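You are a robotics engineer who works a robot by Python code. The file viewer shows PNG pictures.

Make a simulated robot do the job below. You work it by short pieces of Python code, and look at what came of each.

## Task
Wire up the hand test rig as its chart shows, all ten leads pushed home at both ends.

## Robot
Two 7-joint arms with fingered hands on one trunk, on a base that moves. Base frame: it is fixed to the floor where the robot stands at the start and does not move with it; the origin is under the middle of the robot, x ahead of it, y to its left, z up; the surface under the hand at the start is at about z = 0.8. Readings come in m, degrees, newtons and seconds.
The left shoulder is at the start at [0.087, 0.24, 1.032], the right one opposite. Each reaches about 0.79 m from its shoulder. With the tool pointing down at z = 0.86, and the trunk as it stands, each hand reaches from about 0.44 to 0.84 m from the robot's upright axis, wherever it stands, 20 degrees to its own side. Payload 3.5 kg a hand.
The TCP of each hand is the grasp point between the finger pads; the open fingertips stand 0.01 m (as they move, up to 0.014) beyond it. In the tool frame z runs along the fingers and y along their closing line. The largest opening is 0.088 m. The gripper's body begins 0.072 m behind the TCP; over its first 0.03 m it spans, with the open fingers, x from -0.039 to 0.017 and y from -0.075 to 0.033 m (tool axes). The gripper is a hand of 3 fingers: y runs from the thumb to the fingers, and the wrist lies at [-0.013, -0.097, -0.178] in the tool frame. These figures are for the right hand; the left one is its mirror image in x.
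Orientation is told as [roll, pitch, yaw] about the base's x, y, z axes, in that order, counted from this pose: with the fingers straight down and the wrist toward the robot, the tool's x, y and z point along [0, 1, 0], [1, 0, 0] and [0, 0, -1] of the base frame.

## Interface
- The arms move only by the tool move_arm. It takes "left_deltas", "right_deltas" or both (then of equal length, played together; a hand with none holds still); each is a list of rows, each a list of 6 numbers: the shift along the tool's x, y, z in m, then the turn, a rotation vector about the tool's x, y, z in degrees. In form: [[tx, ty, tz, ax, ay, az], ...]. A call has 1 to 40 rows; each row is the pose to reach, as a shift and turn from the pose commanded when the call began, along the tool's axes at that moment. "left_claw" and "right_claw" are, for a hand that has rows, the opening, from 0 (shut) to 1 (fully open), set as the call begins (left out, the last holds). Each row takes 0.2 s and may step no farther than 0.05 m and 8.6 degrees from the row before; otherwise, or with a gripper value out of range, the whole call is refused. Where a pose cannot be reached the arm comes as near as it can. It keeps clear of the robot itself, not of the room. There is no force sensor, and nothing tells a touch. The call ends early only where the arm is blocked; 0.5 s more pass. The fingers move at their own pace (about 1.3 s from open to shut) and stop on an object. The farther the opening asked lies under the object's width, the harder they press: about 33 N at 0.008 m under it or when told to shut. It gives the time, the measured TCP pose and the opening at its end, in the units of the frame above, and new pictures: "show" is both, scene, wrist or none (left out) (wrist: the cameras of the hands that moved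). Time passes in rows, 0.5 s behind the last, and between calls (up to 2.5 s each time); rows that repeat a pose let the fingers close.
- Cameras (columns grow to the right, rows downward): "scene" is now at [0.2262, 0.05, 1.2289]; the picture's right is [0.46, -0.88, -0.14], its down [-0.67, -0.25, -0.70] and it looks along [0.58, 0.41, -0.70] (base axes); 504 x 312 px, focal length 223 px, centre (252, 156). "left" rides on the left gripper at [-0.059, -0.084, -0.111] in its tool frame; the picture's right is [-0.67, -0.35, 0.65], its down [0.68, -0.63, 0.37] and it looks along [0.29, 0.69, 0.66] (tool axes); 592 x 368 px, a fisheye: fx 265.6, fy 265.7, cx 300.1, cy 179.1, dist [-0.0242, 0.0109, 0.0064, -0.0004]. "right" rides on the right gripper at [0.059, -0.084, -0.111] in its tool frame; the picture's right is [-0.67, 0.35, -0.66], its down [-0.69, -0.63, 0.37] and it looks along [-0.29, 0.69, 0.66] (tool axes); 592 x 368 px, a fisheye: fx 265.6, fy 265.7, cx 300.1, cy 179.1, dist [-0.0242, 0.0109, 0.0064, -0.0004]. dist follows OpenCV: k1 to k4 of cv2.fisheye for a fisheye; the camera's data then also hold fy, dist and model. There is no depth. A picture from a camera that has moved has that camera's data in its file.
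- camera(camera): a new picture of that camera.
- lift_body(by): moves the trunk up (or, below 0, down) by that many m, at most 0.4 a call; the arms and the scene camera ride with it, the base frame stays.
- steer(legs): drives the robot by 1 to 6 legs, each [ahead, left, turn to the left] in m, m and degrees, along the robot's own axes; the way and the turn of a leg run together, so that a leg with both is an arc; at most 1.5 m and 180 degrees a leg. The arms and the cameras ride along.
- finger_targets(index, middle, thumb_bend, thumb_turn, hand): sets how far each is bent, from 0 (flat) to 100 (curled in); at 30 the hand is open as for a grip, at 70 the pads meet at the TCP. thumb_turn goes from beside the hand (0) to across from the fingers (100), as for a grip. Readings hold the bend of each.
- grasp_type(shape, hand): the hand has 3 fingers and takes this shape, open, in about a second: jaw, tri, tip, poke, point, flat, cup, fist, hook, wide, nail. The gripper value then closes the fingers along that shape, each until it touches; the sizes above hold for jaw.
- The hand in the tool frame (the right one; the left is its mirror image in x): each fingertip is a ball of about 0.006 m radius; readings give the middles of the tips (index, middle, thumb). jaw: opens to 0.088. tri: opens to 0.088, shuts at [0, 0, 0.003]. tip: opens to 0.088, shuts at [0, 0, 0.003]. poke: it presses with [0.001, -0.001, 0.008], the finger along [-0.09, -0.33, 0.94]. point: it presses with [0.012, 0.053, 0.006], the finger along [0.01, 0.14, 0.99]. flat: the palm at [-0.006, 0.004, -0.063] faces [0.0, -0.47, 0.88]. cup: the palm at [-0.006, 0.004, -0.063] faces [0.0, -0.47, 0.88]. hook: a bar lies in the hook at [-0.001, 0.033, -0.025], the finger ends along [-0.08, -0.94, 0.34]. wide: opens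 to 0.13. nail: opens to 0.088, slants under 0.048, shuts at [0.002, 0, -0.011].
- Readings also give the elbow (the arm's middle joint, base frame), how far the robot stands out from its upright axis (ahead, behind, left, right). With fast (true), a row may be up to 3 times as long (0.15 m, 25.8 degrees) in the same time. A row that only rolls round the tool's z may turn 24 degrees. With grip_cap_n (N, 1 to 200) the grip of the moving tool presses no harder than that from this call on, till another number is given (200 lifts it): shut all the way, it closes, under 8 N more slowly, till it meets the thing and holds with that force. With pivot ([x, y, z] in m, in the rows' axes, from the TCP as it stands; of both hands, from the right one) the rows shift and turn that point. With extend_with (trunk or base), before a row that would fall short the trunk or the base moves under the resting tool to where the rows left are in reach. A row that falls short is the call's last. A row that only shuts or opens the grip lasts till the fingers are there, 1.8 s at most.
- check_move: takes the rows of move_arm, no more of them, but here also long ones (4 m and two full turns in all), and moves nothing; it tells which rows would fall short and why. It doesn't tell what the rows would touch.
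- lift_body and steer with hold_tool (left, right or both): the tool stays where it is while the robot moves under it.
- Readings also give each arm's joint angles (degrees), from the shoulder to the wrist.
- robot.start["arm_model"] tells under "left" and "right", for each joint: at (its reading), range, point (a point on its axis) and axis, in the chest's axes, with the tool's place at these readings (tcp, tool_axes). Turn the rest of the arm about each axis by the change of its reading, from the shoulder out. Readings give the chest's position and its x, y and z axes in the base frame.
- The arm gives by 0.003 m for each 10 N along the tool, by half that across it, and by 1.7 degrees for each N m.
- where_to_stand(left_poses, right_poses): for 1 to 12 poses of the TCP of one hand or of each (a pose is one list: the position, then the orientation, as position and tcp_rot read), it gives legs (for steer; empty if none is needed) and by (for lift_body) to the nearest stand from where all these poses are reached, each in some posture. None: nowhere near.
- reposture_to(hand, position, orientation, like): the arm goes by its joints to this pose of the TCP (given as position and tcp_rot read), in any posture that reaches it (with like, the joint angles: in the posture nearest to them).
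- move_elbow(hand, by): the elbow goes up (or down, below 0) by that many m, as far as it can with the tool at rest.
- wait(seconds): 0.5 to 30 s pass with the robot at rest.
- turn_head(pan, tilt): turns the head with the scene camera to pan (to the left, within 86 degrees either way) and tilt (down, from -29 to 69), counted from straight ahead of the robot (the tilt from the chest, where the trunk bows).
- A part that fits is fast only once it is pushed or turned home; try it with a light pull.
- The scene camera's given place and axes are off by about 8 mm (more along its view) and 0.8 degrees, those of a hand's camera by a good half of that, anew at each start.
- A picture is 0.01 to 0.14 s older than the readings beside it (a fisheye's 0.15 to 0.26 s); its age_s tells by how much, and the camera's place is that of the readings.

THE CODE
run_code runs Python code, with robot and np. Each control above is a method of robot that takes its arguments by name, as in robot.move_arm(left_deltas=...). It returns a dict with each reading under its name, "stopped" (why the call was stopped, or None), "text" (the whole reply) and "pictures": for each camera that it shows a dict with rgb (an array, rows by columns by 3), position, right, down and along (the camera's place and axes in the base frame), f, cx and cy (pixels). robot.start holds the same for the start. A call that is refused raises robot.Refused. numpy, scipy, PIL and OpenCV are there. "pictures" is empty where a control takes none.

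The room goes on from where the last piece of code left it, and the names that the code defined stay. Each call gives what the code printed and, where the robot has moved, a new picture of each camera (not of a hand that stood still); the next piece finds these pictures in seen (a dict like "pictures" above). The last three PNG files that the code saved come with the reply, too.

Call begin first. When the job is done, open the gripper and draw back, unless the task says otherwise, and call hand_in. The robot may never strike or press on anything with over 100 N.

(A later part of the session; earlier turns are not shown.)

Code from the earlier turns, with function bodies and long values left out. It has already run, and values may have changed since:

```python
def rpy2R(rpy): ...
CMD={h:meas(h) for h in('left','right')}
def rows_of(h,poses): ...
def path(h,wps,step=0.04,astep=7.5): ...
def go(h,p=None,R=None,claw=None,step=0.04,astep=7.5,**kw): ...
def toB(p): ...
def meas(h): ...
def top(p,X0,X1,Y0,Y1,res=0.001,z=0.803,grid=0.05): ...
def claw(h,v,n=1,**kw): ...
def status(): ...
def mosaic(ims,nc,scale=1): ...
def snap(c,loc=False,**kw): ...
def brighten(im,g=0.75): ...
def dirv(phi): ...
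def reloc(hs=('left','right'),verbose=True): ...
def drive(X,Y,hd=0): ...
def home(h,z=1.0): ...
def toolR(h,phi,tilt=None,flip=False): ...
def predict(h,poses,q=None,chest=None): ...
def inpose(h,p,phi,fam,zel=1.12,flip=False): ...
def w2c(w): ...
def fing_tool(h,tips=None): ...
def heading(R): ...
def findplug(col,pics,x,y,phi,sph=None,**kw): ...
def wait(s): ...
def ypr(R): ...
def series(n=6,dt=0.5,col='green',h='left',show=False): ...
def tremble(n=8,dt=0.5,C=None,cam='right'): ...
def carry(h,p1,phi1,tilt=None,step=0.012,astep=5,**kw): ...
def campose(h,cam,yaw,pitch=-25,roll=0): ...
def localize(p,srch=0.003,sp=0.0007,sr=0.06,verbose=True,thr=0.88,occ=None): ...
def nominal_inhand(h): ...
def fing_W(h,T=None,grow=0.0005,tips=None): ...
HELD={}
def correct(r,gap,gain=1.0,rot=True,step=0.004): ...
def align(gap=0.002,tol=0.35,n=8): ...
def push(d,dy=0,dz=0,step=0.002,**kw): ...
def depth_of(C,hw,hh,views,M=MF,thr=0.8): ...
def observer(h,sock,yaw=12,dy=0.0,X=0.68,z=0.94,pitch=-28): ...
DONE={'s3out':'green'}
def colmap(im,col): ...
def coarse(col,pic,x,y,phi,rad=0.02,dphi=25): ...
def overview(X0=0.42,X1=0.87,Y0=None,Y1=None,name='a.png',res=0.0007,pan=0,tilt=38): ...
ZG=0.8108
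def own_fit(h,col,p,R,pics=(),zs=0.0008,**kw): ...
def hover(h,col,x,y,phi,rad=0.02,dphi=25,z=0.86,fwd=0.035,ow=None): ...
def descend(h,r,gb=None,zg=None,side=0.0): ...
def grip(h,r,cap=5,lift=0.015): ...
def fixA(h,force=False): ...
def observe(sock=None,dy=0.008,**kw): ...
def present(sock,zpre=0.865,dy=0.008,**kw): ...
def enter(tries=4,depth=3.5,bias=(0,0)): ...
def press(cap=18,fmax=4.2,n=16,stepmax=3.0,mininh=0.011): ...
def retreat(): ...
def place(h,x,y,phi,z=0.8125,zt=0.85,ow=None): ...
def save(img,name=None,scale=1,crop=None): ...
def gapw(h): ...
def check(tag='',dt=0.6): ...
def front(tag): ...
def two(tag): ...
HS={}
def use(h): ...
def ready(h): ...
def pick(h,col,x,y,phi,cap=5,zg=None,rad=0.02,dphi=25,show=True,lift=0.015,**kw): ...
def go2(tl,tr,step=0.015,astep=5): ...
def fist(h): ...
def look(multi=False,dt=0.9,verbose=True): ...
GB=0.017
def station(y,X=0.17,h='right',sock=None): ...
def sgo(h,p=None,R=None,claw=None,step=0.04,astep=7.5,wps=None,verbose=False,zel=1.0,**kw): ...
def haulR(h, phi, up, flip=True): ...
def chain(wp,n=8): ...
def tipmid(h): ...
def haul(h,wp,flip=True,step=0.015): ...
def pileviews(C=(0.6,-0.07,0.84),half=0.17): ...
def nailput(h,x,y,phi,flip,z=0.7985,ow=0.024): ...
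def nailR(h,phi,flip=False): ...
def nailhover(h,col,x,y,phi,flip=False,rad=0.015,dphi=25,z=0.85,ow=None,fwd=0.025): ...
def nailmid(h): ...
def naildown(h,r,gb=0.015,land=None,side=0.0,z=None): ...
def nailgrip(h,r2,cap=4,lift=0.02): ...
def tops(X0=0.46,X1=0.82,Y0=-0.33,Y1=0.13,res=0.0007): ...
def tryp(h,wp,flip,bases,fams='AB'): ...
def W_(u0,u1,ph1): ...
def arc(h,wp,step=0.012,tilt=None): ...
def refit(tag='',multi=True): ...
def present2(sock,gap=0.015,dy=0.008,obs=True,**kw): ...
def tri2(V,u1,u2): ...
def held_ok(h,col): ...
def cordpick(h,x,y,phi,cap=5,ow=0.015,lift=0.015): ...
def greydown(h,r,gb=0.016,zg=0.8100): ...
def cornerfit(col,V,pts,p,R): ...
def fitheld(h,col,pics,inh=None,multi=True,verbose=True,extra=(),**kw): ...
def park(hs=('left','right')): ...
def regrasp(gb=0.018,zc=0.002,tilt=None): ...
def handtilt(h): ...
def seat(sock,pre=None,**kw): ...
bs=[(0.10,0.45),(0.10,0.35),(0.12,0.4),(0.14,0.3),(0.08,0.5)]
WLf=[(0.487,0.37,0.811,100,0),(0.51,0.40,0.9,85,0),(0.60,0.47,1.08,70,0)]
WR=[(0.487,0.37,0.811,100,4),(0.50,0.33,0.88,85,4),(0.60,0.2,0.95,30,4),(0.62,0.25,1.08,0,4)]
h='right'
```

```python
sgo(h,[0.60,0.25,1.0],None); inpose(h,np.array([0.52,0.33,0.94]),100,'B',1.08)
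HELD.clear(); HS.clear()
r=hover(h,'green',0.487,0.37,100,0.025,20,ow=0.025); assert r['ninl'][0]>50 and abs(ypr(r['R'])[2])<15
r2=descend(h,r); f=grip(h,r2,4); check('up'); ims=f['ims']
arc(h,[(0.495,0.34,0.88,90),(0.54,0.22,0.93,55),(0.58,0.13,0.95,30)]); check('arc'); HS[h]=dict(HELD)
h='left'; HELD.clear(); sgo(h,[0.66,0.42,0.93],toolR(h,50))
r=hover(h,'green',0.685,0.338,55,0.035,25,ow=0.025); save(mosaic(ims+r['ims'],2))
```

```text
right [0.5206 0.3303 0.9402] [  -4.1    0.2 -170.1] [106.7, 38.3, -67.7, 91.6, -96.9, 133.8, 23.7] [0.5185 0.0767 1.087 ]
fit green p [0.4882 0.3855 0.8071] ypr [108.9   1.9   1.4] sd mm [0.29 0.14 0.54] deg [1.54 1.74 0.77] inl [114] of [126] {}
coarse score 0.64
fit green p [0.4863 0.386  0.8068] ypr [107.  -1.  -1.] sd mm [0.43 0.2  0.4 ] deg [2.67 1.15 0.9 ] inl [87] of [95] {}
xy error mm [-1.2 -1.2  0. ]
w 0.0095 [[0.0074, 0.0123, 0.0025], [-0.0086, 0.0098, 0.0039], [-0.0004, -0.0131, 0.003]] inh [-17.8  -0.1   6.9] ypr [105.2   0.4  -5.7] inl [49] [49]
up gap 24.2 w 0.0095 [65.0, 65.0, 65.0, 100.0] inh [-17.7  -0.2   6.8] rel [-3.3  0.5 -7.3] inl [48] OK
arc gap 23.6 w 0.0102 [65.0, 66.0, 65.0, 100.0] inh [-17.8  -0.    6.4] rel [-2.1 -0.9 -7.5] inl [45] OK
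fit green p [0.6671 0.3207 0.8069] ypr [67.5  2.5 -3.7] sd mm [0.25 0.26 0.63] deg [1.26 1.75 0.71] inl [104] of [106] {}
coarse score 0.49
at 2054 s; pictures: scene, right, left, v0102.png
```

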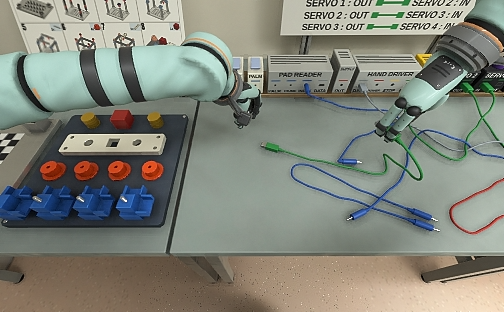

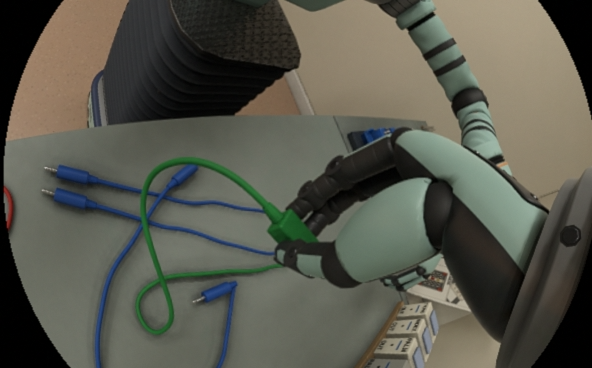

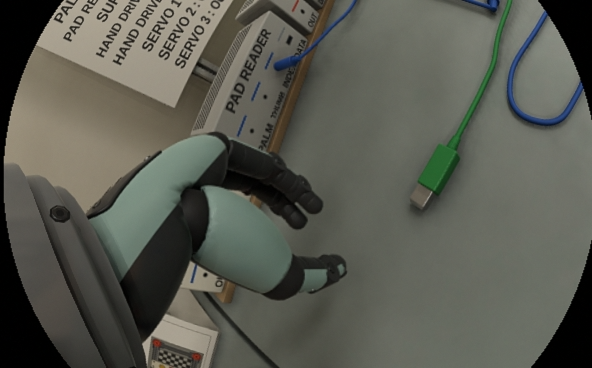

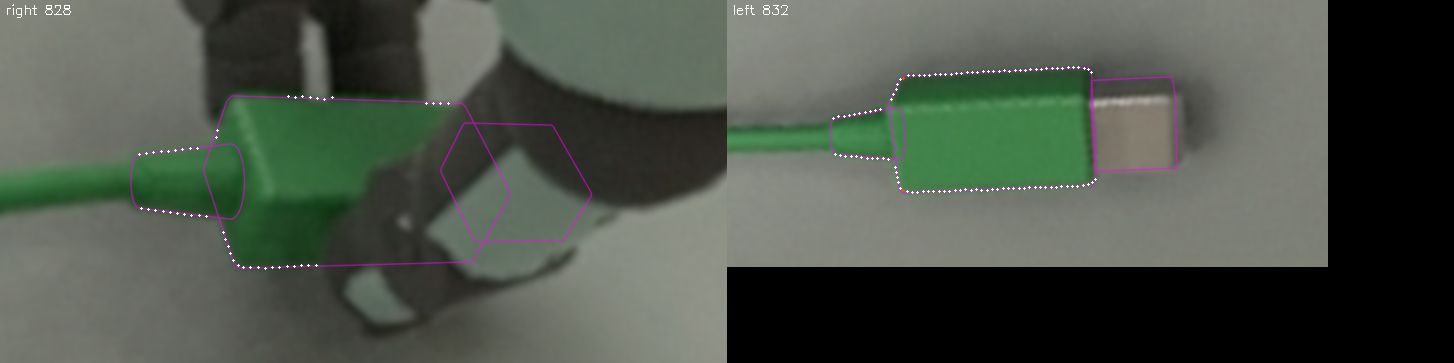

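```python
r2=descend(h,r); f=grip(h,r2,4); check('up'); HS[h]=dict(HELD)
go2(([0.66,0.34,0.95],toolR('left',35)),([0.60,0.11,0.99],toolR('right',15)))
go2(([0.66,0.47,1.06],toolR('left',10)),([0.66,0.19,1.06],toolR('right',0)))
wait(0.8); print(gapw('left'),gapw('right'))
```

```text
fit green p [0.6673 0.3213 0.8065] ypr [68.8 -0.3 -4.8] sd mm [0.35 0.22 0.38] deg [2.06 1.68 0.96] inl [91] of [94] {}
xy error mm [ 0.3 -1.5  0. ]
w 0.0086 [[-0.0067, 0.012, 0.0039], [0.0076, 0.0106, 0.0035], [-0.0007, -0.0117, 0.0036]] inh [18.1  0.6  6.1] ypr [71.4 -1.7 -5.3] inl [48] [48]
up gap 23.0 w 0.0086 [63.0, 65.0, 67.0, 100.0] inh [18.2  1.1  6.7] rel [ 3.3 -0.7 -4.1] inl [53] OK
0.024550000000000002 0.024
at 2072 s; pictures: scene, right, left
```

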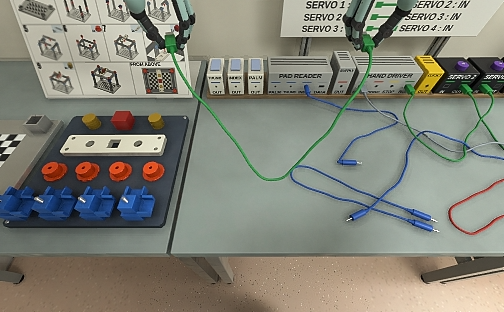

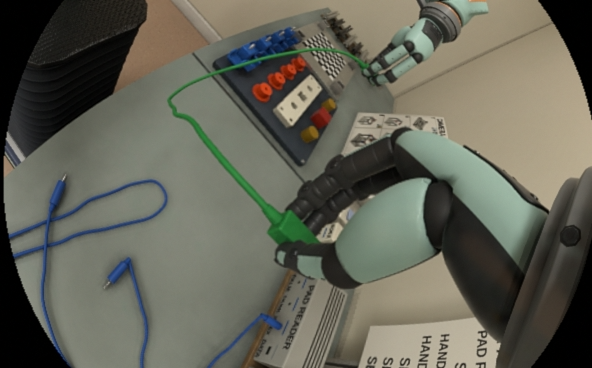

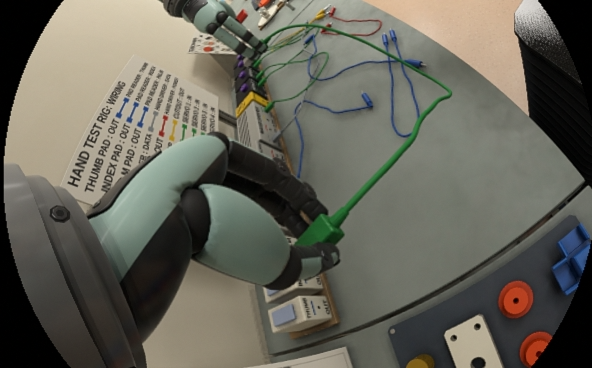

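```python
drive(0.17,-0.24,0); print(gapw('left'),gapw('right'),meas('left')[0],meas('right')[0])
go2(([0.755,-0.16,0.96],toolR('left',0)),([0.755,-0.33,0.96],toolR('right',0)))
reloc(('left','right'))
go2(([0.77,-0.165,0.88],toolR('left',0)),([0.765,-0.305,0.86],toolR('right',0)),step=0.01); wait(0.8)
b=snap('right'); a=snap('left'); print(gapw('left'),gapw('right'))
save(mosaic([brighten(top(q,0.5,0.84,-0.42,-0.1,0.0005,z=0.806)) for q in(a,b)],2))
```

```text
0.02355 0.0247 [ 0.7344 -0.1017  1.0603] [ 0.7417 -0.384   1.0598]
loc left 836 n 6 / 6 face 5 med 0.06 d mm [ 0.9 -4.8  1. ] deg [-0.02 -0.05  0.15] sd [0.62 1.16 0.73]
loc right 837 n 16 / 16 face 5 med 0.05 d mm [-0.1 -5.1  0.1] deg [-0.02 -0.04 -0.  ] sd [0.31 0.26 0.56]
reloc: base [ 0.1821 -0.2245  1.3023] -> [ 0.1821 -0.2295  1.2989]
0.02325 0.024050000000000002
at 2084 s; pictures: scene, right, left, v0103.png
```

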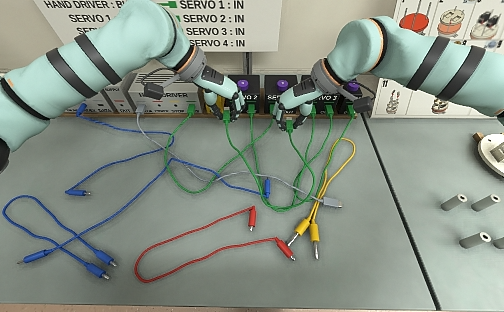

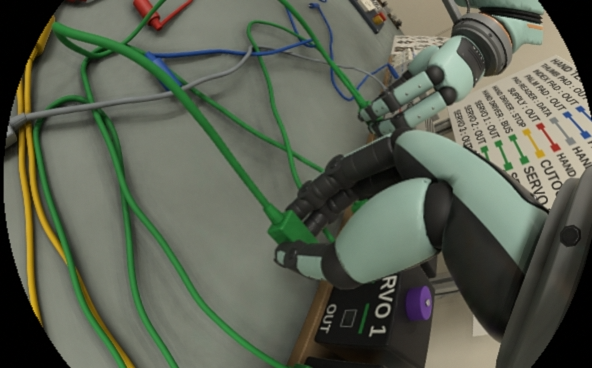

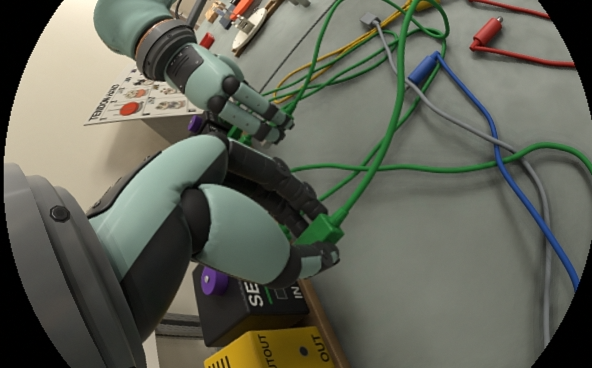

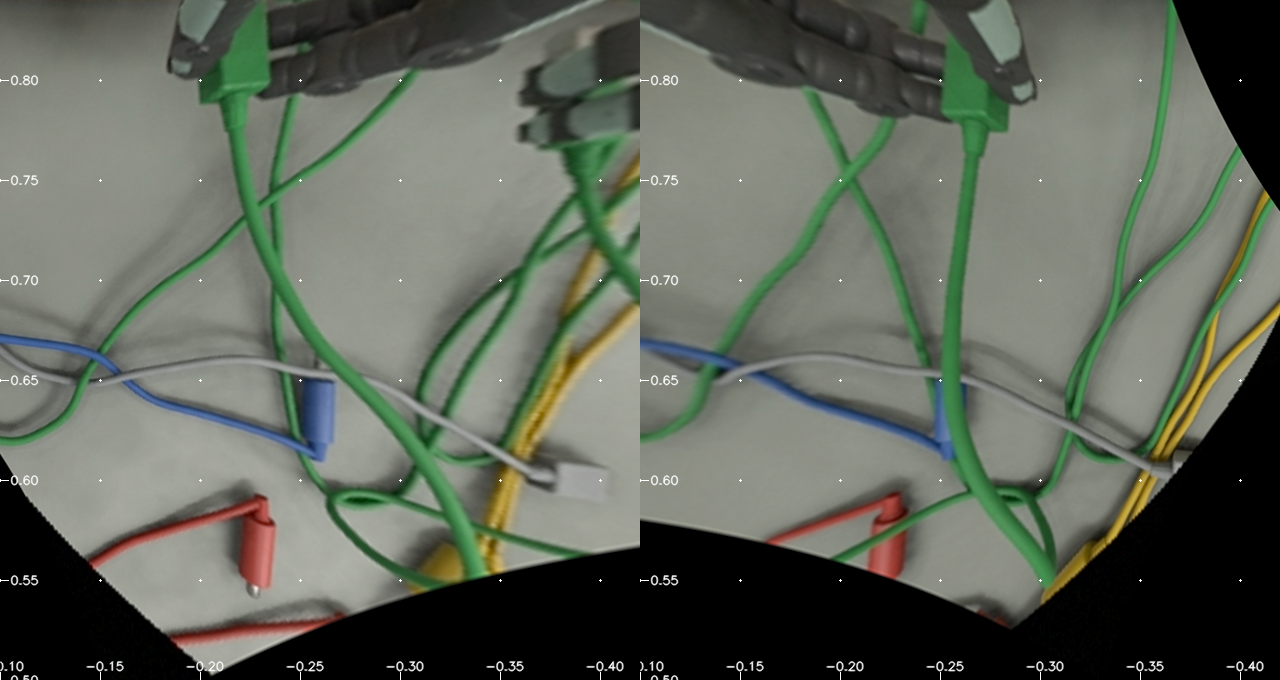

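```python
use('right'); place('right',0.765,-0.305,0,zt=0.85,ow=0.023); HS.pop('right',None)
sgo('right',[0.72,-0.37,0.93],None); fist('right'); fixA('right',True)
HELD.clear(); HELD.update(HS['left']); h='left'; go(h,verbose=False); check('held')
g=seat('s2in'); save(mosaic(HELD['r']['ims'],2))
```

```text
right [ 0.6623 -0.4487  0.9988] [  0.1 -15.   25.1] [52.1, 103.6, -12.3, 136.5, 98.8, -61.6, 60.3] [ 0.368  -0.7467  1.1124]
held gap 23.9 w 0.0112 [64.0, 66.0, 65.0, 100.0] inh [19.   0.5  7.8] rel [ 3.6  1.7 -5.5] inl [42] OK
tip [-11.21   2.99   1.83] ypr [ 5.8 -4.1  1.3] gap 23.1 inh [18.2 -1.1  3.7] hand-cmd [ 2.5  0.7 -0.8] inl [54, 75] [58, 81] loc 3 30 w 0.0124
tip [-4.82 -0.65 -0.45] ypr [-0.  -0.7  0.4] gap 16.8 inh [18.3 -1.2  3.4] hand-cmd [ 2.5 -0.2 -1.8] inl [60, 68] [64, 73] loc 3 32 w 0.0118
tip [-1.79 -1.08 -0.02] ypr [-2.  -0.1 -0.3] gap 13.8 inh [18.3 -0.3  4.1] hand-cmd [ 2.8  0.4 -0.9] inl [53, 55] [54, 60] loc 2 30 w 0.0117
tip [-2.64 -0.55 -0.07] ypr [-0.2  0.4 -0.6] gap 14.6 inh [18.3 -0.2  4.1] hand-cmd [ 2.2  0.2 -0.7] inl [56, 59] [56, 61] loc 3 30 w 0.0117
tip [-2.17 -0.62 -0.04] ypr [-0.1  0.2 -0.2] gap 14.2 inh [18.3 -0.3  3.9] hand-cmd [ 2.1 -0.4 -1. ] inl [52, 60] [57, 64] loc 2 30 w 0.0117
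tip [-1.83 -0.29 -0.57] ypr [-0.5  1.7  1.7] gap 13.8 inh [20.1 -0.2  4.5] hand-cmd [ 0.4 -0.1 -0.7] inl [36, 63] [53, 66] loc 0 30 w 0.0121
tip [-2.62  2.02 -0.64] ypr [ 3.1  1.3 -2.3] gap 14.6 inh [17.6 -1.1  5.4] hand-cmd [2.2 0.3 0.2] inl [50, 62] [53, 67] loc 2 31 w 0.0099
tip [-2.1  -0.57 -0.18] ypr [-1.7  0.4  1.8] gap 14.1 inh [18.1 -0.6  5.2] hand-cmd [ 1.7  0.7 -0.1] inl [53, 58] [55, 62] loc 3 31 w 0.0109
tip [-2.61 -0.87  1.79] ypr [-0.2 -4.1  0.2] gap 14.6 inh [18.  -0.6  3.8] hand-cmd [ 1.3  0.  -0.6] inl [54, 65] [61, 70] loc 2 28 w 0.0108
tip [-3.41 -0.49  1.08] ypr [ 0.2 -0.3  0.6] gap 15.4 inh [18.7 -1.3  2.9] hand-cmd [-0.9 -1.2 -0.4] inl [47, 63] [58, 71] loc 0 30 w 0.0108
tip [4.62 0.12 0.28] ypr [ 2.  -0.7 -0.9] gap 7.4 inh [19.  -1.3  3.6] hand-cmd [-1.  -1.1 -0.1] inl [37, 56] [50, 62] loc 0 29 w 0.011
entered True hand tilt -0.9
tip [4.52 0.17 0.2 ] ypr [ 1.9  0.1 -1.1] gap 7.5 inh [18.9 -1.1  3.5] hand-cmd [-1.  -0.9 -0. ] inl [29, 48] [42, 61] loc 0 30 w 0.0101
tip [4.61 0.05 0.91] ypr [ 2.4  0.5 -0.4] gap 7.4 inh [16.8 -1.1  3.7] hand-cmd [-2.3 -1.3  0.8] inl [44, 49] [50, 61] loc 0 31 w 0.0104
tip [ 5.9 -0.2  0.3] ypr [ 1.8 -0.2 -2.2] gap 6.1 inh [18.  -1.1  7.7] hand-cmd [ 1.1 -1.   1.9] inl [63, 41] [75, 42] loc 2 29 w 0.0277
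grip point err [-0.9 -0.4  2.7]
tip [ 5.39 -0.18  0.47] ypr [ 1.7 -0.2 -2.7] gap 6.6 inh [20.8 -1.4  5.5] hand-cmd [-1.5 -1.6  1.8] inl [43, 37] [60, 37] loc 0 29 w 0.0277
grip point err [ 1.9 -0.8  0.5]
tip [5.78 0.06 0.42] ypr [ 3.6 -0.9  0.7] gap 6.2 inh [18.5 -0.5  4.1] hand-cmd [ 1.4 -0.9  0.4] inl [56, 62] [64, 68] loc 2 29 w 0.0117
tip [5.78 0.02 0.32] ypr [ 3.1 -0.5  1. ] gap 6.2 inh [18.4 -0.4  4. ] hand-cmd [ 1.5 -0.7  0.3] inl [48, 60] [55, 68] loc 2 29 w 0.0093
tip [5.65 0.   0.41] ypr [3.6 0.1 0.3] gap 6.3 inh [17.4 -0.4  4.3] hand-cmd [-0.7 -1.4  0.8] inl [49, 55] [57, 63] loc 3 27 w 0.0093
tip [ 6.31 -0.02  0.47] ypr [ 4.4 -0.3 -0.2] gap 5.7 inh [17.  -0.1  4.2] hand-cmd [-2.6 -1.9  0.8] inl [52, 62] [58, 71] loc 3 28 w 0.0102
tip [9.78 0.15 0.9 ] ypr [2.9 0.2 0.1] gap 2.2 inh [17.5  0.5  4.7] hand-cmd [-2.7 -1.6  1.7] inl [47, 47] [54, 59] loc 5 30 w 0.0101
tip [10.95 -0.04  0.66] ypr [ 0.6 -0.2  0. ] gap 1.1 inh [16.8  0.8  4.2] hand-cmd [-3.7 -1.5  1. ] inl [57, 60] [61, 67] loc 5 30 w 0.0101
tip [11.31  0.07  0.63] ypr [ 0.8 -1.1  0.1] gap 0.7 inh [15.8  0.7  3.8] hand-cmd [-4.9 -1.6  0.5] inl [54, 48] [63, 56] loc 6 31 w 0.0102
tip [11.24  0.07  0.6 ] ypr [ 0.9 -0.8 -0.7] gap 0.8 inh [13.4  0.9  3.9] hand-cmd [-3.8 -1.5  0.7] inl [64, 62] [66, 75] loc 6 30 w 0.0095
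tip [11.04 -0.13  0.71] ypr [ 0.8 -0.7 -0. ] gap 1.0 inh [12.3  1.4  4.2] hand-cmd [-5.1 -1.4  1.1] inl [55, 50] [64, 59] loc 6 30 w 0.0096
bottomed, gap 0.95 defl 3.6
tip [11.21 -0.13  0.56] ypr [-0.  -0.2  0.1] gap 0.8 inh [11.2  3.5  3.7] hand-cmd [-0.9  0.9  0.7] inl [85, 38] [98, 42] loc 6 31 w 0.0233
gap 0.7871390798346312
at 2158 s; pictures: scene, right, left, v0104.png
```

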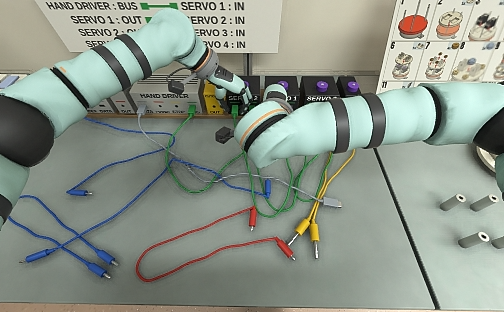

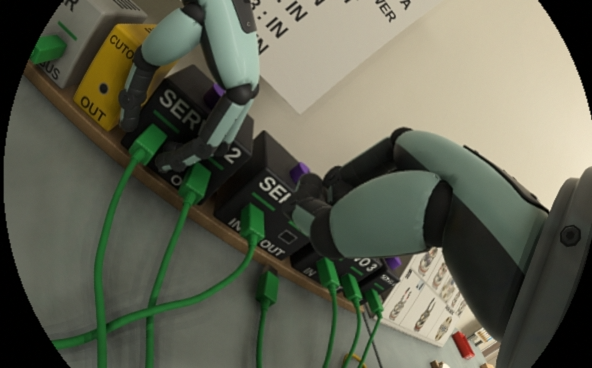

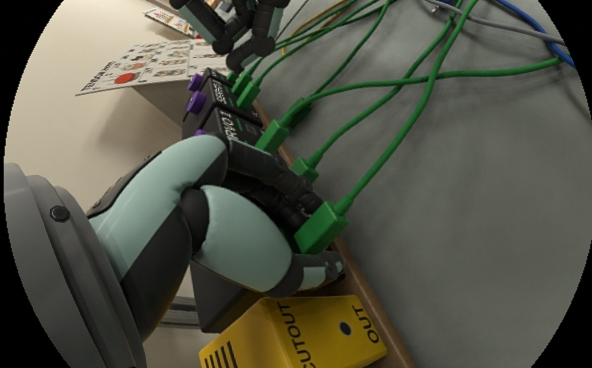

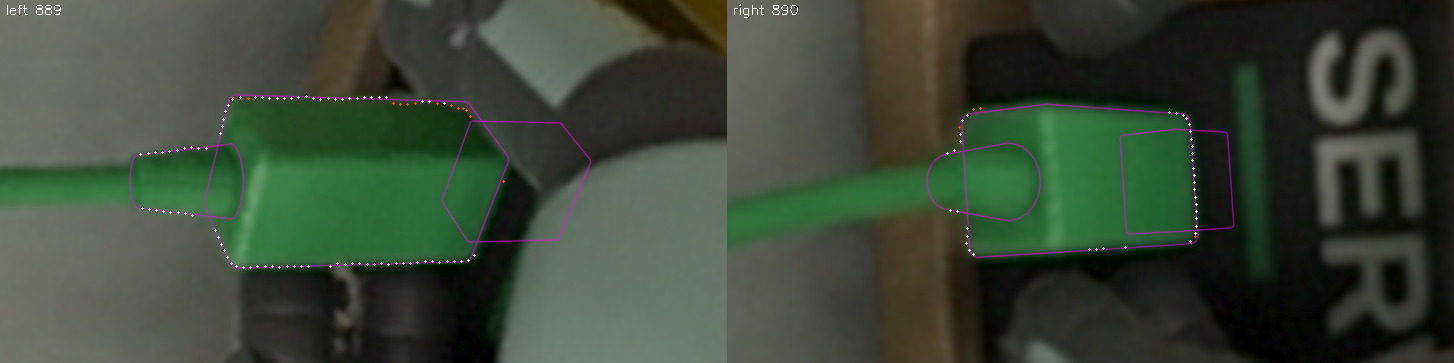

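```python
f=retreat(); HELD.clear(); HS.clear()
park(); fist('left'); ready('right'); h='right'
station(-0.20,X=0.165,h='right')
r=hover(h,'green',0.768,-0.305,0,0.03,25,ow=0.025,fwd=0.015); save(mosaic(r['ims']+[brighten(top(r['pic'],0.66,0.84,-0.39,-0.22,0.0003,z=0.806))],2))
```

```text
SEATED s2in [-0.44 -0.01  0.3 ] [ 0.  -0.6 -0.4] [84, 36] [93, 39]
loc right 893 n 36 / 36 face 21 med 0.04 d mm [ 1.7 -0.3 -0.2] deg [-0.02 -0.    0.02] sd [0.07 0.15 0.14]
reloc: base [ 0.1669 -0.2031  0.1989] -> [ 0.1686 -0.2035  0.2162]
fit green p [ 0.7716 -0.3153  0.8069] ypr [-16.2   0.4   0. ] sd mm [3.96 1.3  0.8 ] deg [6.   3.87 2.75] inl [12] of [12] {}
coarse score 0.24
at 2183 s; pictures: scene, right, left, v0105.png
```

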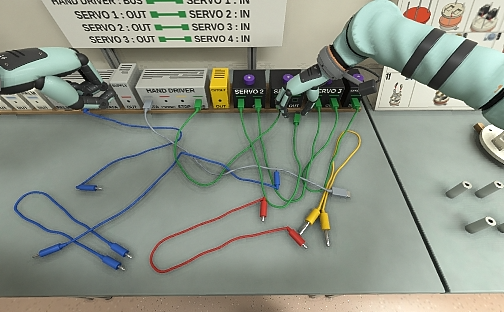

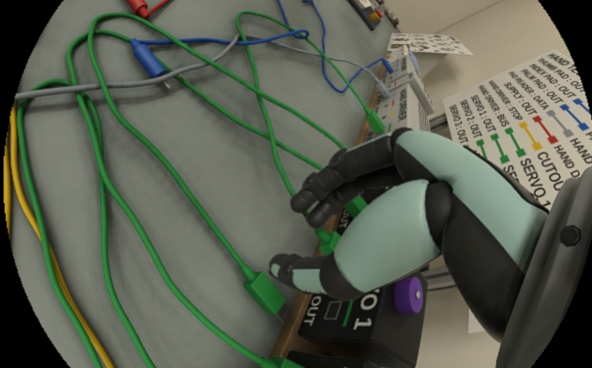

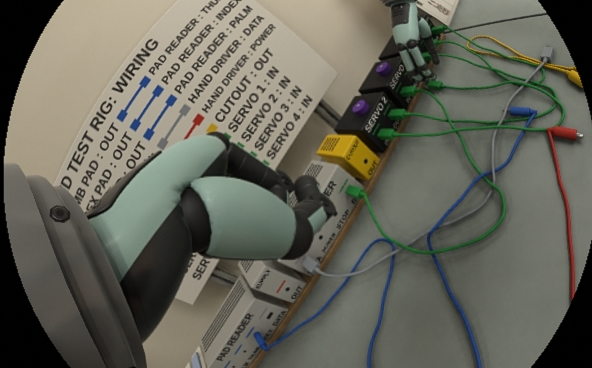

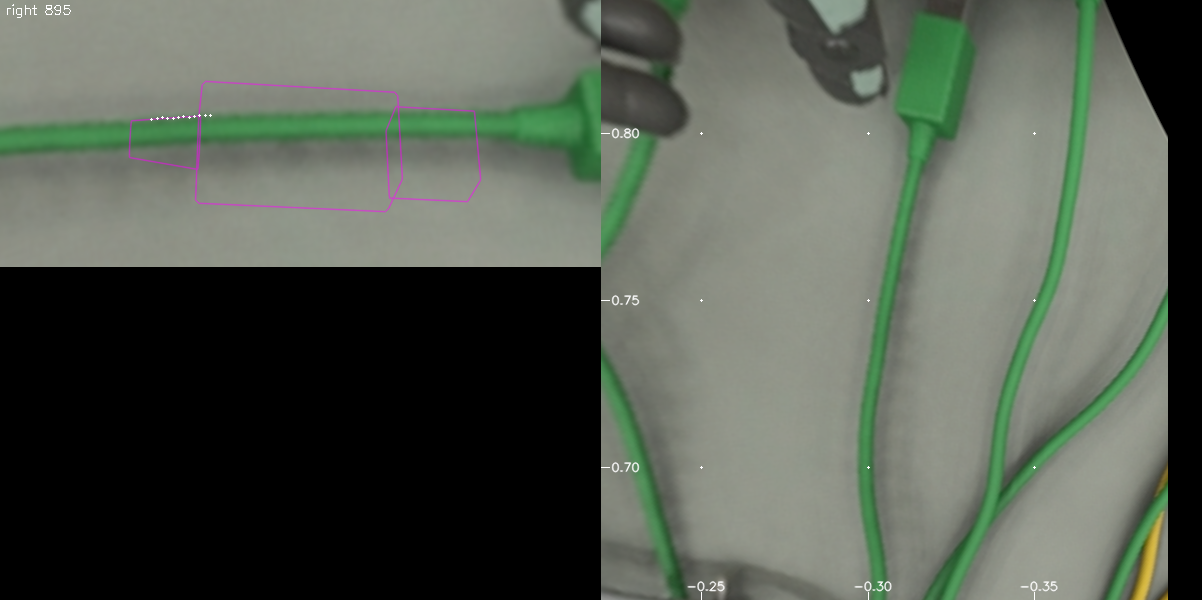

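```python
sgo(h,[0.75,-0.305,0.89],None)
im=cordpick(h,0.755,-0.3045,-8,lift=0.003)
go(h,CMD[h][0]+[-0.075,0.008,0],None,step=0.008,verbose=False); wait(0.4)
go(h,CMD[h][0]+[0,0,-0.001],None,claw=w2c(0.016),verbose=False); wait(1.0); go(h,CMD[h][0]+[0,0,0.075],None,step=0.012,verbose=False)
ready(h); sgo(h,[0.79,-0.31,0.87],toolR(h,-8),claw=w2c(0.025)); wait(0.9); a=snap(h)
save(mosaic([im,brighten(top(a,0.66,0.84,-0.39,-0.22,0.0003,z=0.806))],2))
```

```text
at 2205 s; pictures: scene, right, v0106.png
```

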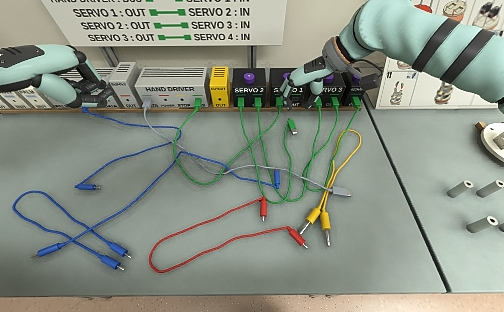

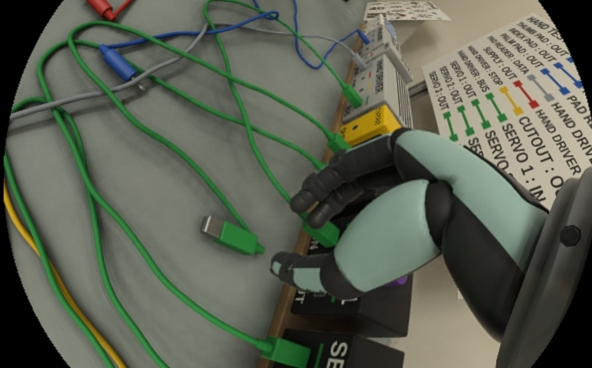

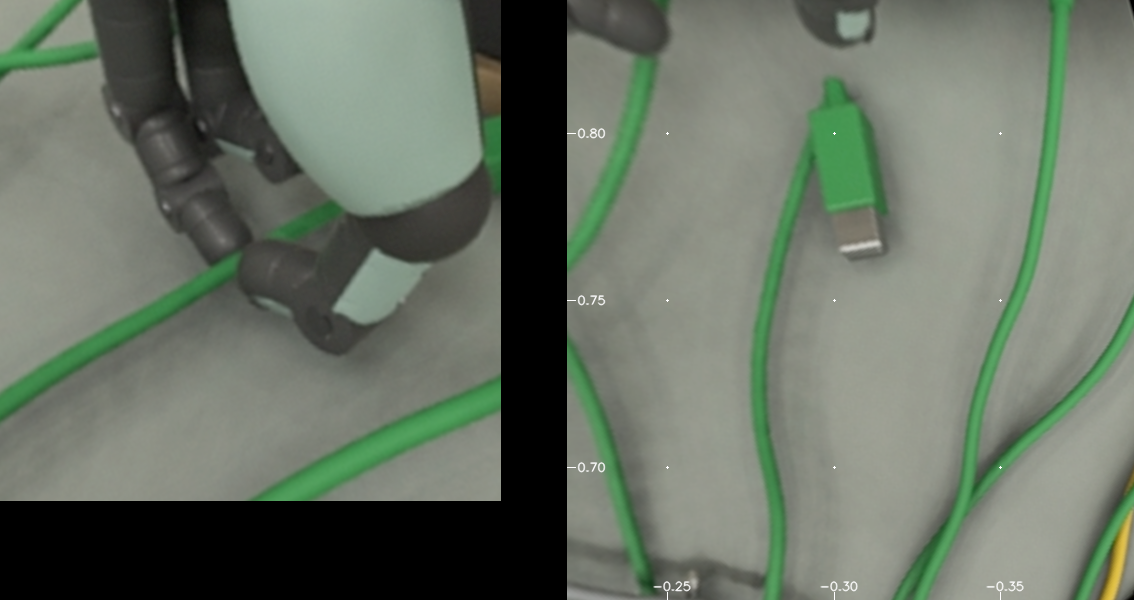

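```python
sgo('right',[0.72,-0.38,0.92],None)
h='left'; sgo(h,[0.70,-0.2,0.92],toolR(h,0))
im=cordpick(h,0.745,-0.2785,0,lift=0.003)
go(h,CMD[h][0]+[-0.105,0.012,0.002],None,step=0.007,verbose=False); wait(0.6)
h='right'; sgo(h,[0.775,-0.30,0.865],toolR(h,-8)); wait(0.9); a=snap(h)
save(mosaic([im,brighten(top(a,0.62,0.84,-0.39,-0.22,0.0003,z=0.806))],2))
```

```text
at 2226 s; pictures: scene, right, left, v0107.png
```

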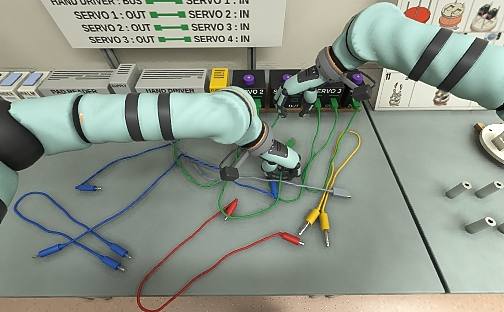

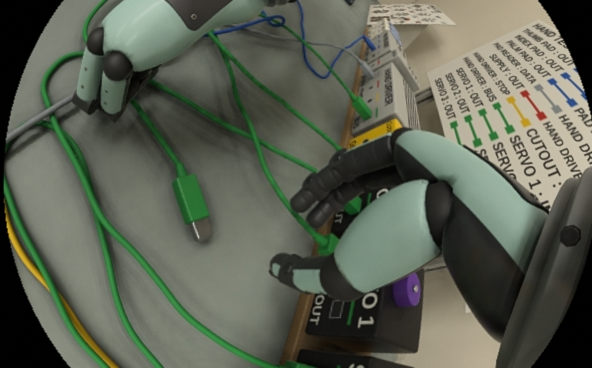

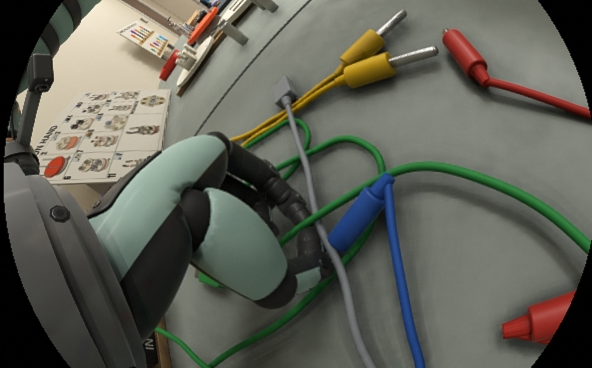

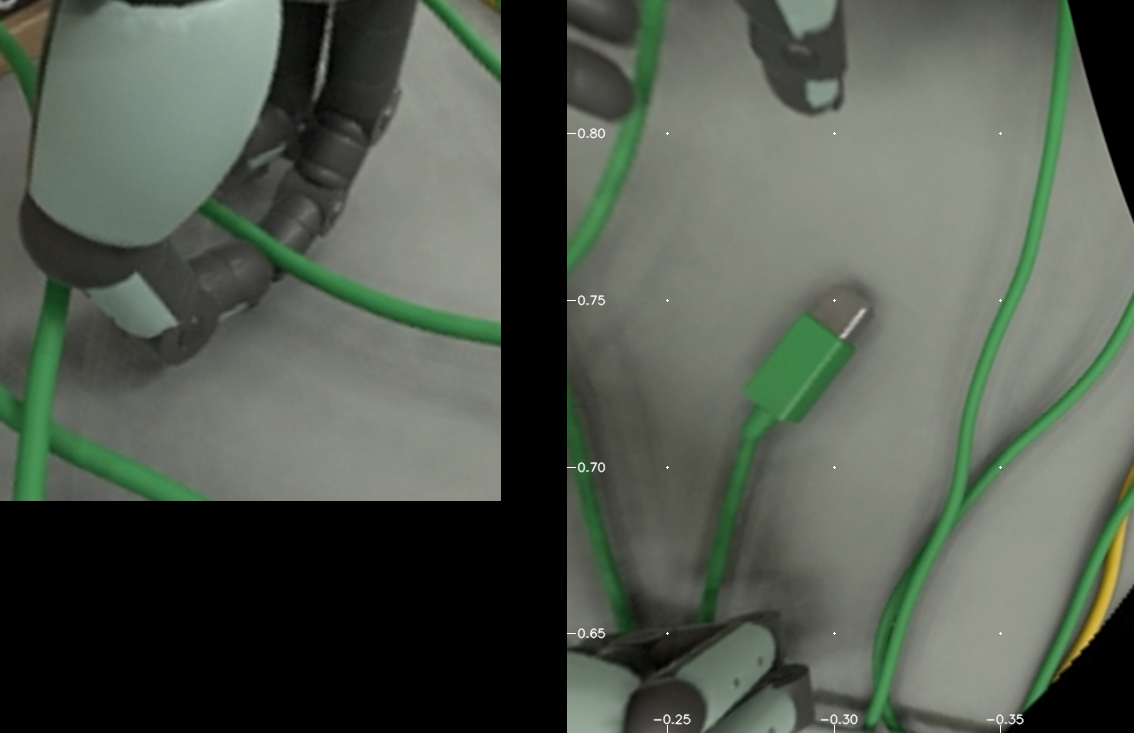

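```python
import inspect
status()
print(DONE)
```

```text
left [ 0.6419 -0.2665  0.7983] [  0.1  -0.1 -89.9] cmderr [-0.1  0.8 -0.7] w 0.0 nail q [94.5, 38.8, -77.7, 99.5, 105.6, -54.6, 1.9] elb [0.575 0.107 1.017]
right [ 0.7751 -0.2982  0.8657] [-4.  -0.1 81.9] cmderr [0.1 1.8 0.7] w 0.0279 tri q [92.7, 56.2, -67.5, 84.3, 127.9, -68.7, -21.6] elb [ 0.544 -0.587  1.042]
base [ 0.1686 -0.2035  0.2162] chest [ 0.2265 -0.2002  1.0402] t 2225.9
{'s3out': 'green', 's4in': 'green', 's2out': 'green', 's3in': 'green', 'rINDEX': 'blue', 'dDATA': 'grey', 'dBUS': 'green', 's1in': 'green', 's2in': 'green'}
at 2226 s; pictures: none, as the robot has not moved
```

```python
a=snap('right'); b=snap('left'); s=snap('scene')
save(mosaic([brighten(a['rgb']),brighten(b['rgb'])],2)); save(brighten(s['rgb']),scale=2)
save(brighten(top(a,0.62,0.87,-0.42,-0.15,res=0.0004)))
```

```text
at 2226 s; pictures: v0108.png, v0109.png, v0110.png
```

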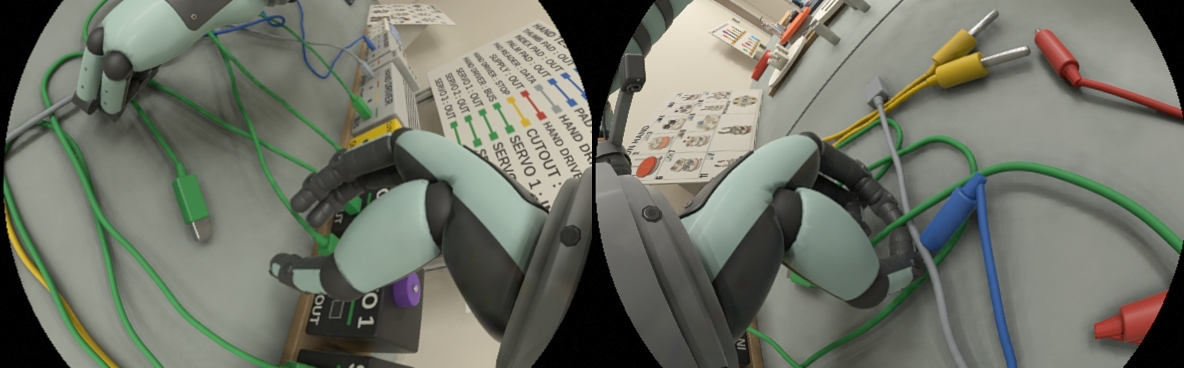

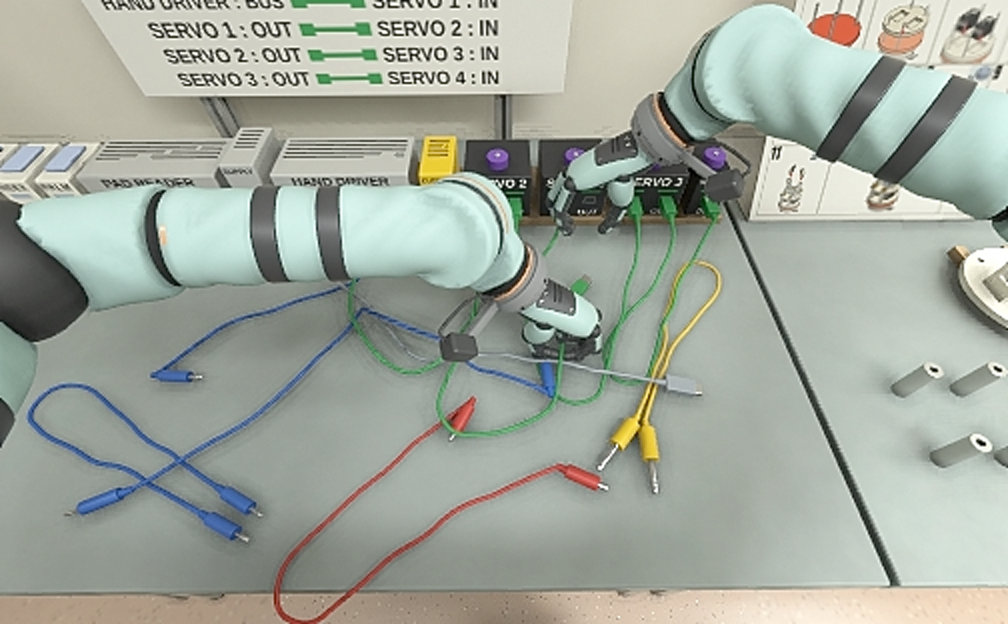

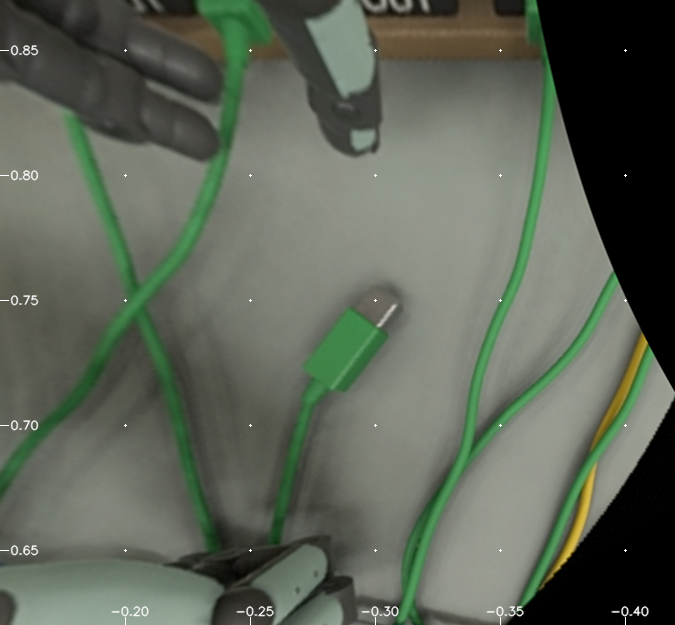

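```python
HELD.clear()
r=hover('right','green',0.729,-0.288,-37,rad=0.012,dphi=15)
print(r['p'],ypr(r['R']),r['ninl'],r['n'])
phi=heading(r['R']); gp=r['p']-dirv(phi)*GB; gp[2]=ZG
print(robot.check_move(right_deltas=rows_of('right',path('right',[(gp+[0,0,0.022],toolR('right',phi)),(gp,toolR('right',phi))],0.02,7)))['text'][:400])
save(mosaic(r['ims'],1))
```

```text
fit green p [ 0.7399 -0.3015  0.8072] ypr [-36.9   1.3   4.9] sd mm [0.24 0.16 0.5 ] deg [1.   1.29 0.52] inl [125] of [127] {}
coarse score 0.58
[ 0.7399 -0.3015  0.8072] [-36.8809   1.2739   4.9247] [125] [127]
every row is in reach
right fingertips at the last pose, as now bent (base frame): [[0.719, 0.166, 0.808], [0.733, 0.162, 0.809], [0.712, 0.125, 0.809]]
at 2228 s; pictures: scene, right, v0111.png
```

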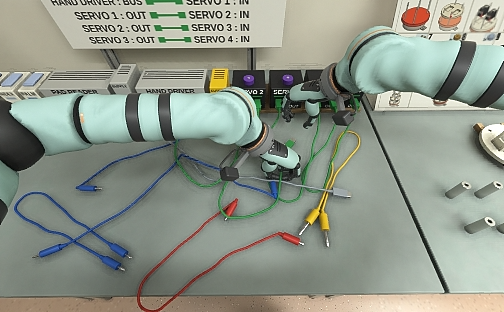

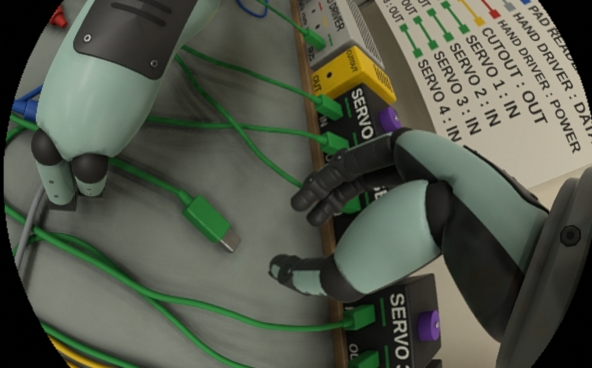

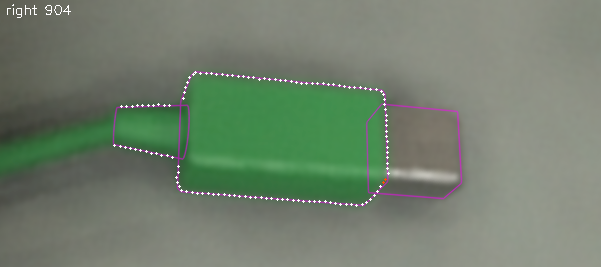

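```python
r2=descend('right',r); f=grip('right',r2,cap=4,lift=0.008); HS['right']=dict(HELD)
save(mosaic(r2['ims']+f['ims'],2))
```

```text
fit green p [ 0.7417 -0.3008  0.8063] ypr [-38.3  -0.5   3.3] sd mm [0.36 0.18 0.34] deg [2.3  1.36 0.9 ] inl [88] of [92] {}
xy error mm [ 1.6 -0.1  0. ]
w 0.0087 [[0.0079, 0.0098, 0.004], [-0.0072, 0.0105, 0.0036], [0.0007, -0.0141, 0.0033]] inh [-17.   -0.6   8.1] ypr [-36.7  -0.4   1.4] inl [55] [55]
at 2237 s; pictures: scene, right, v0112.png
```

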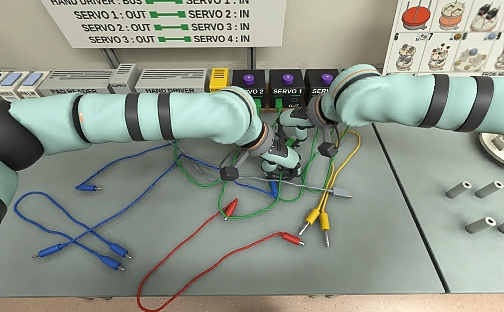

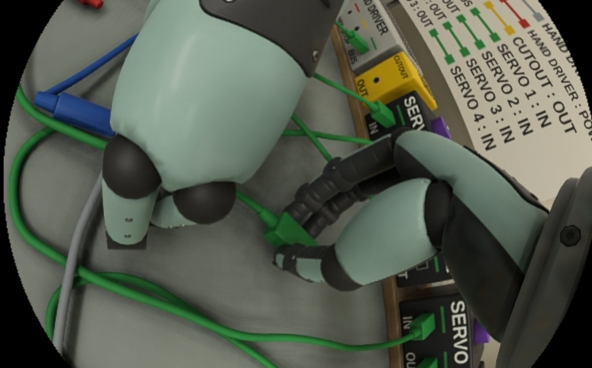

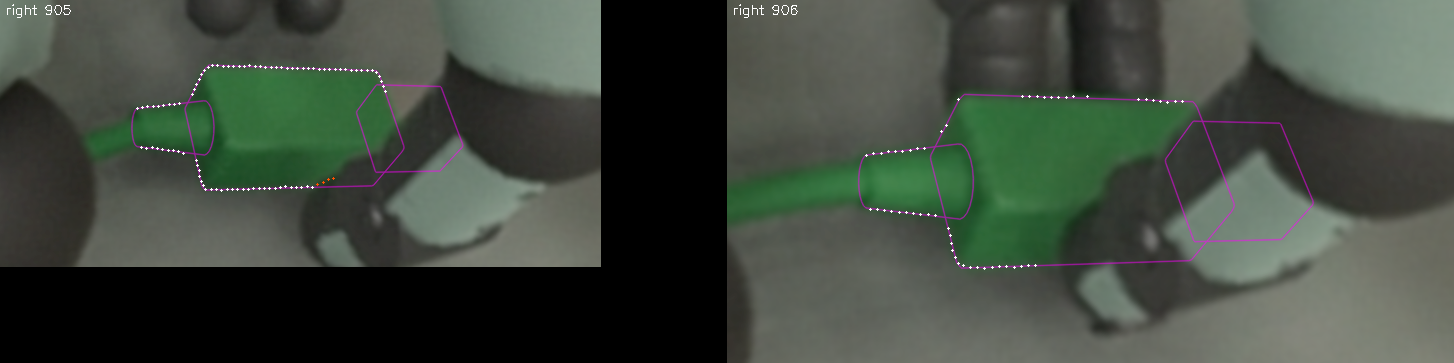

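```python
claw('left',w2c(0.016),n=4,verbose=False); wait(0.5)
go('left',CMD['left'][0]+[0,0,0.03],None,step=0.008,verbose=False); wait(0.3)
sgo('left',CMD['left'][0]+[0,0.03,0.09],None,step=0.02)
f=check('after release')
fist('left'); sgo('left',*home('left'))
save(mosaic(f['ims'],1)); status()
```

```text
after release gap 23.3 w 0.0107 [66.0, 67.0, 63.0, 100.0] inh [-16.7  -1.2   7.5] rel [-0.6  0.  -0. ] inl [58] OK
left [0.6454 0.0182 0.9974] [ -0.4 -15.  -25. ] cmderr [-3.2  1.7 -2.6] w 0.0 fist q [102.0, 105.7, -67.5, 138.5, 93.3, -54.5, 61.0] elb [0.344 0.316 1.142]
right [ 0.7277 -0.2893  0.8199] [-4.  0. 53.] cmderr [0.2 2.  1.1] w 0.0107 tri q [94.9, 62.8, -81.5, 108.7, 86.2, -50.7, 34.4] elb [ 0.528 -0.612  1.059]
base [ 0.1685 -0.2036  0.2162] chest [ 0.2246 -0.1997  1.0406] t 2247.8
at 2248 s; pictures: scene, left, v0113.png
```

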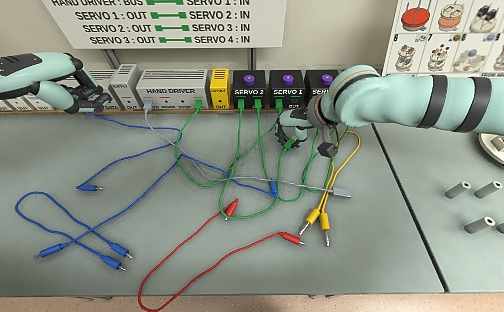

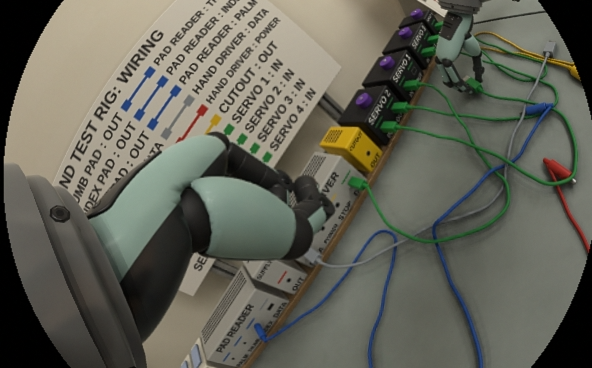

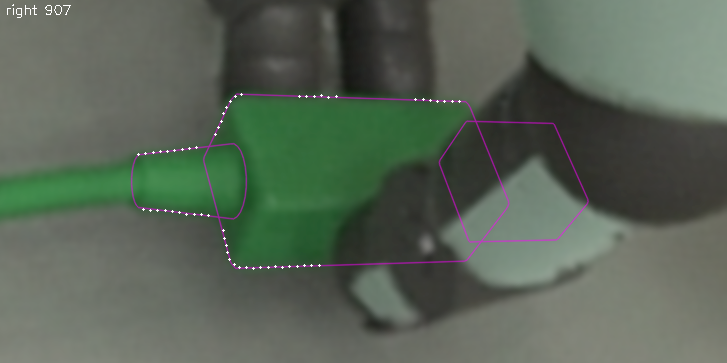

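```python
go('right',CMD['right'][0]+[0,0,0.03],None,step=0.008,verbose=False)
g=seat('s1out')
save(mosaic(HELD['r']['ims'],2))
```

```text
tip [-16.4   -4.11   0.46] ypr [-1.3 -3.4  0.3] gap 28.4 inh [-16.3  -2.8   5. ] hand-cmd [-1.  -1.  -0.7] inl [67, 70] [74, 97] loc 17 54 w 0.0099
tip [-5.41  0.67  1.62] ypr [-0.3 -0.2 -0.9] gap 17.4 inh [-16.3  -2.8   5. ] hand-cmd [-1.4 -0.2  0.8] inl [69, 75] [74, 89] loc 17 57 w 0.0099
tip [-1.01 -0.13 -1.15] ypr [1.  1.9 1.6] gap 13.0 inh [-16.   -2.7   5.5] hand-cmd [-0.1 -0.7  0.5] inl [60, 53] [72, 81] loc 13 58 w 0.0099
tip [-1.57  4.06 -1.99] ypr [ 4.9  4.3 -5.3] gap 13.5 inh [-15.7  -1.2   6.8] hand-cmd [0.6 0.8 1.2] inl [57, 35] [68, 66] loc 13 58 w 0.0091
tip [-2.7  -4.1   1.76] ypr [-5.7 -3.6  2.8] gap 14.6 inh [-15.7  -2.4   5.6] hand-cmd [ 0.3 -0.8  1.1] inl [63, 61] [72, 79] loc 23 58 w 0.0097
tip [-3.33  0.61 -0.04] ypr [-0.7 -0.9 -0.7] gap 15.3 inh [-15.7  -2.5   5.4] hand-cmd [-1.1  0.1  0.6] inl [68, 74] [73, 92] loc 16 56 w 0.0097
tip [-2.42 -0.14 -0.33] ypr [-0.1  0.1 -0.2] gap 14.4 inh [-15.8  -2.6   5.3] hand-cmd [-1.6 -0.1  0.3] inl [66, 68] [72, 87] loc 16 57 w 0.0107
tip [ 2.67 -0.63  0.26] ypr [-2.2 -0.2 -0.3] gap 9.3 inh [-14.4  -3.1   5.1] hand-cmd [-2.   0.3  0.6] inl [68, 64] [73, 82] loc 18 57 w 0.0093
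entered True hand tilt 1.8
tip [ 4.39 -0.71  0.38] ypr [-1.6 -1.2  0.1] gap 7.6 inh [-15.6  -2.9   4.9] hand-cmd [-1.4 -0.1  0.1] inl [59, 57] [66, 75] loc 19 58 w 0.0068
tip [ 5.89 -0.73  0.28] ypr [-0.3 -1.  -0.2] gap 6.1 inh [-15.1  -2.8   4.8] hand-cmd [-2.5 -0.1 -0.3] inl [61, 55] [74, 79] loc 19 58 w 0.0069
tip [ 8.17  0.51 -0.16] ypr [ 1.5  3.1 -1.9] gap 3.8 inh [-14.   -2.3   5.8] hand-cmd [-2.1  0.2  1. ] inl [51, 26] [65, 39] loc 16 58 w 0.0067
tip [10.55 -0.48  0.36] ypr [-0.1  0.8 -0.4] gap 1.4 inh [-14.1  -2.3   5.4] hand-cmd [-2.8 -0.6  1.2] inl [61, 46] [70, 65] loc 19 59 w 0.0067
tip [11.47 -0.49  0.32] ypr [-0.3  0.1 -1.2] gap 0.5 inh [-12.6  -2.6   5.1] hand-cmd [-3.4 -0.2  0.9] inl [61, 50] [74, 70] loc 21 60 w 0.0064
tip [11.63 -0.56  0.22] ypr [-1.   0.1 -1.2] gap 0.4 inh [-11.8  -3.1   5. ] hand-cmd [-5.   0.3  0.7] inl [66, 53] [79, 76] loc 19 59 w 0.0064
tip [11.58 -0.54  0.22] ypr [-1.   0.1 -1.3] gap 0.4 inh [-11.5  -3.    5. ] hand-cmd [-6.   0.3  0.8] inl [64, 48] [75, 75] loc 19 60 w 0.0065
bottomed, gap 0.42 defl 4.4
tip [11.41 -0.09  0.31] ypr [-0.1 -0.  -0.6] gap 0.6 inh [-11.6  -0.5   4.6] hand-cmd [-2.6 -1.9  0.4] inl [93, 46] [98, 47] loc 20 59 w 0.0242
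gap 0.5938416874359254
at 2285 s; pictures: scene, right, left, v0114.png
```

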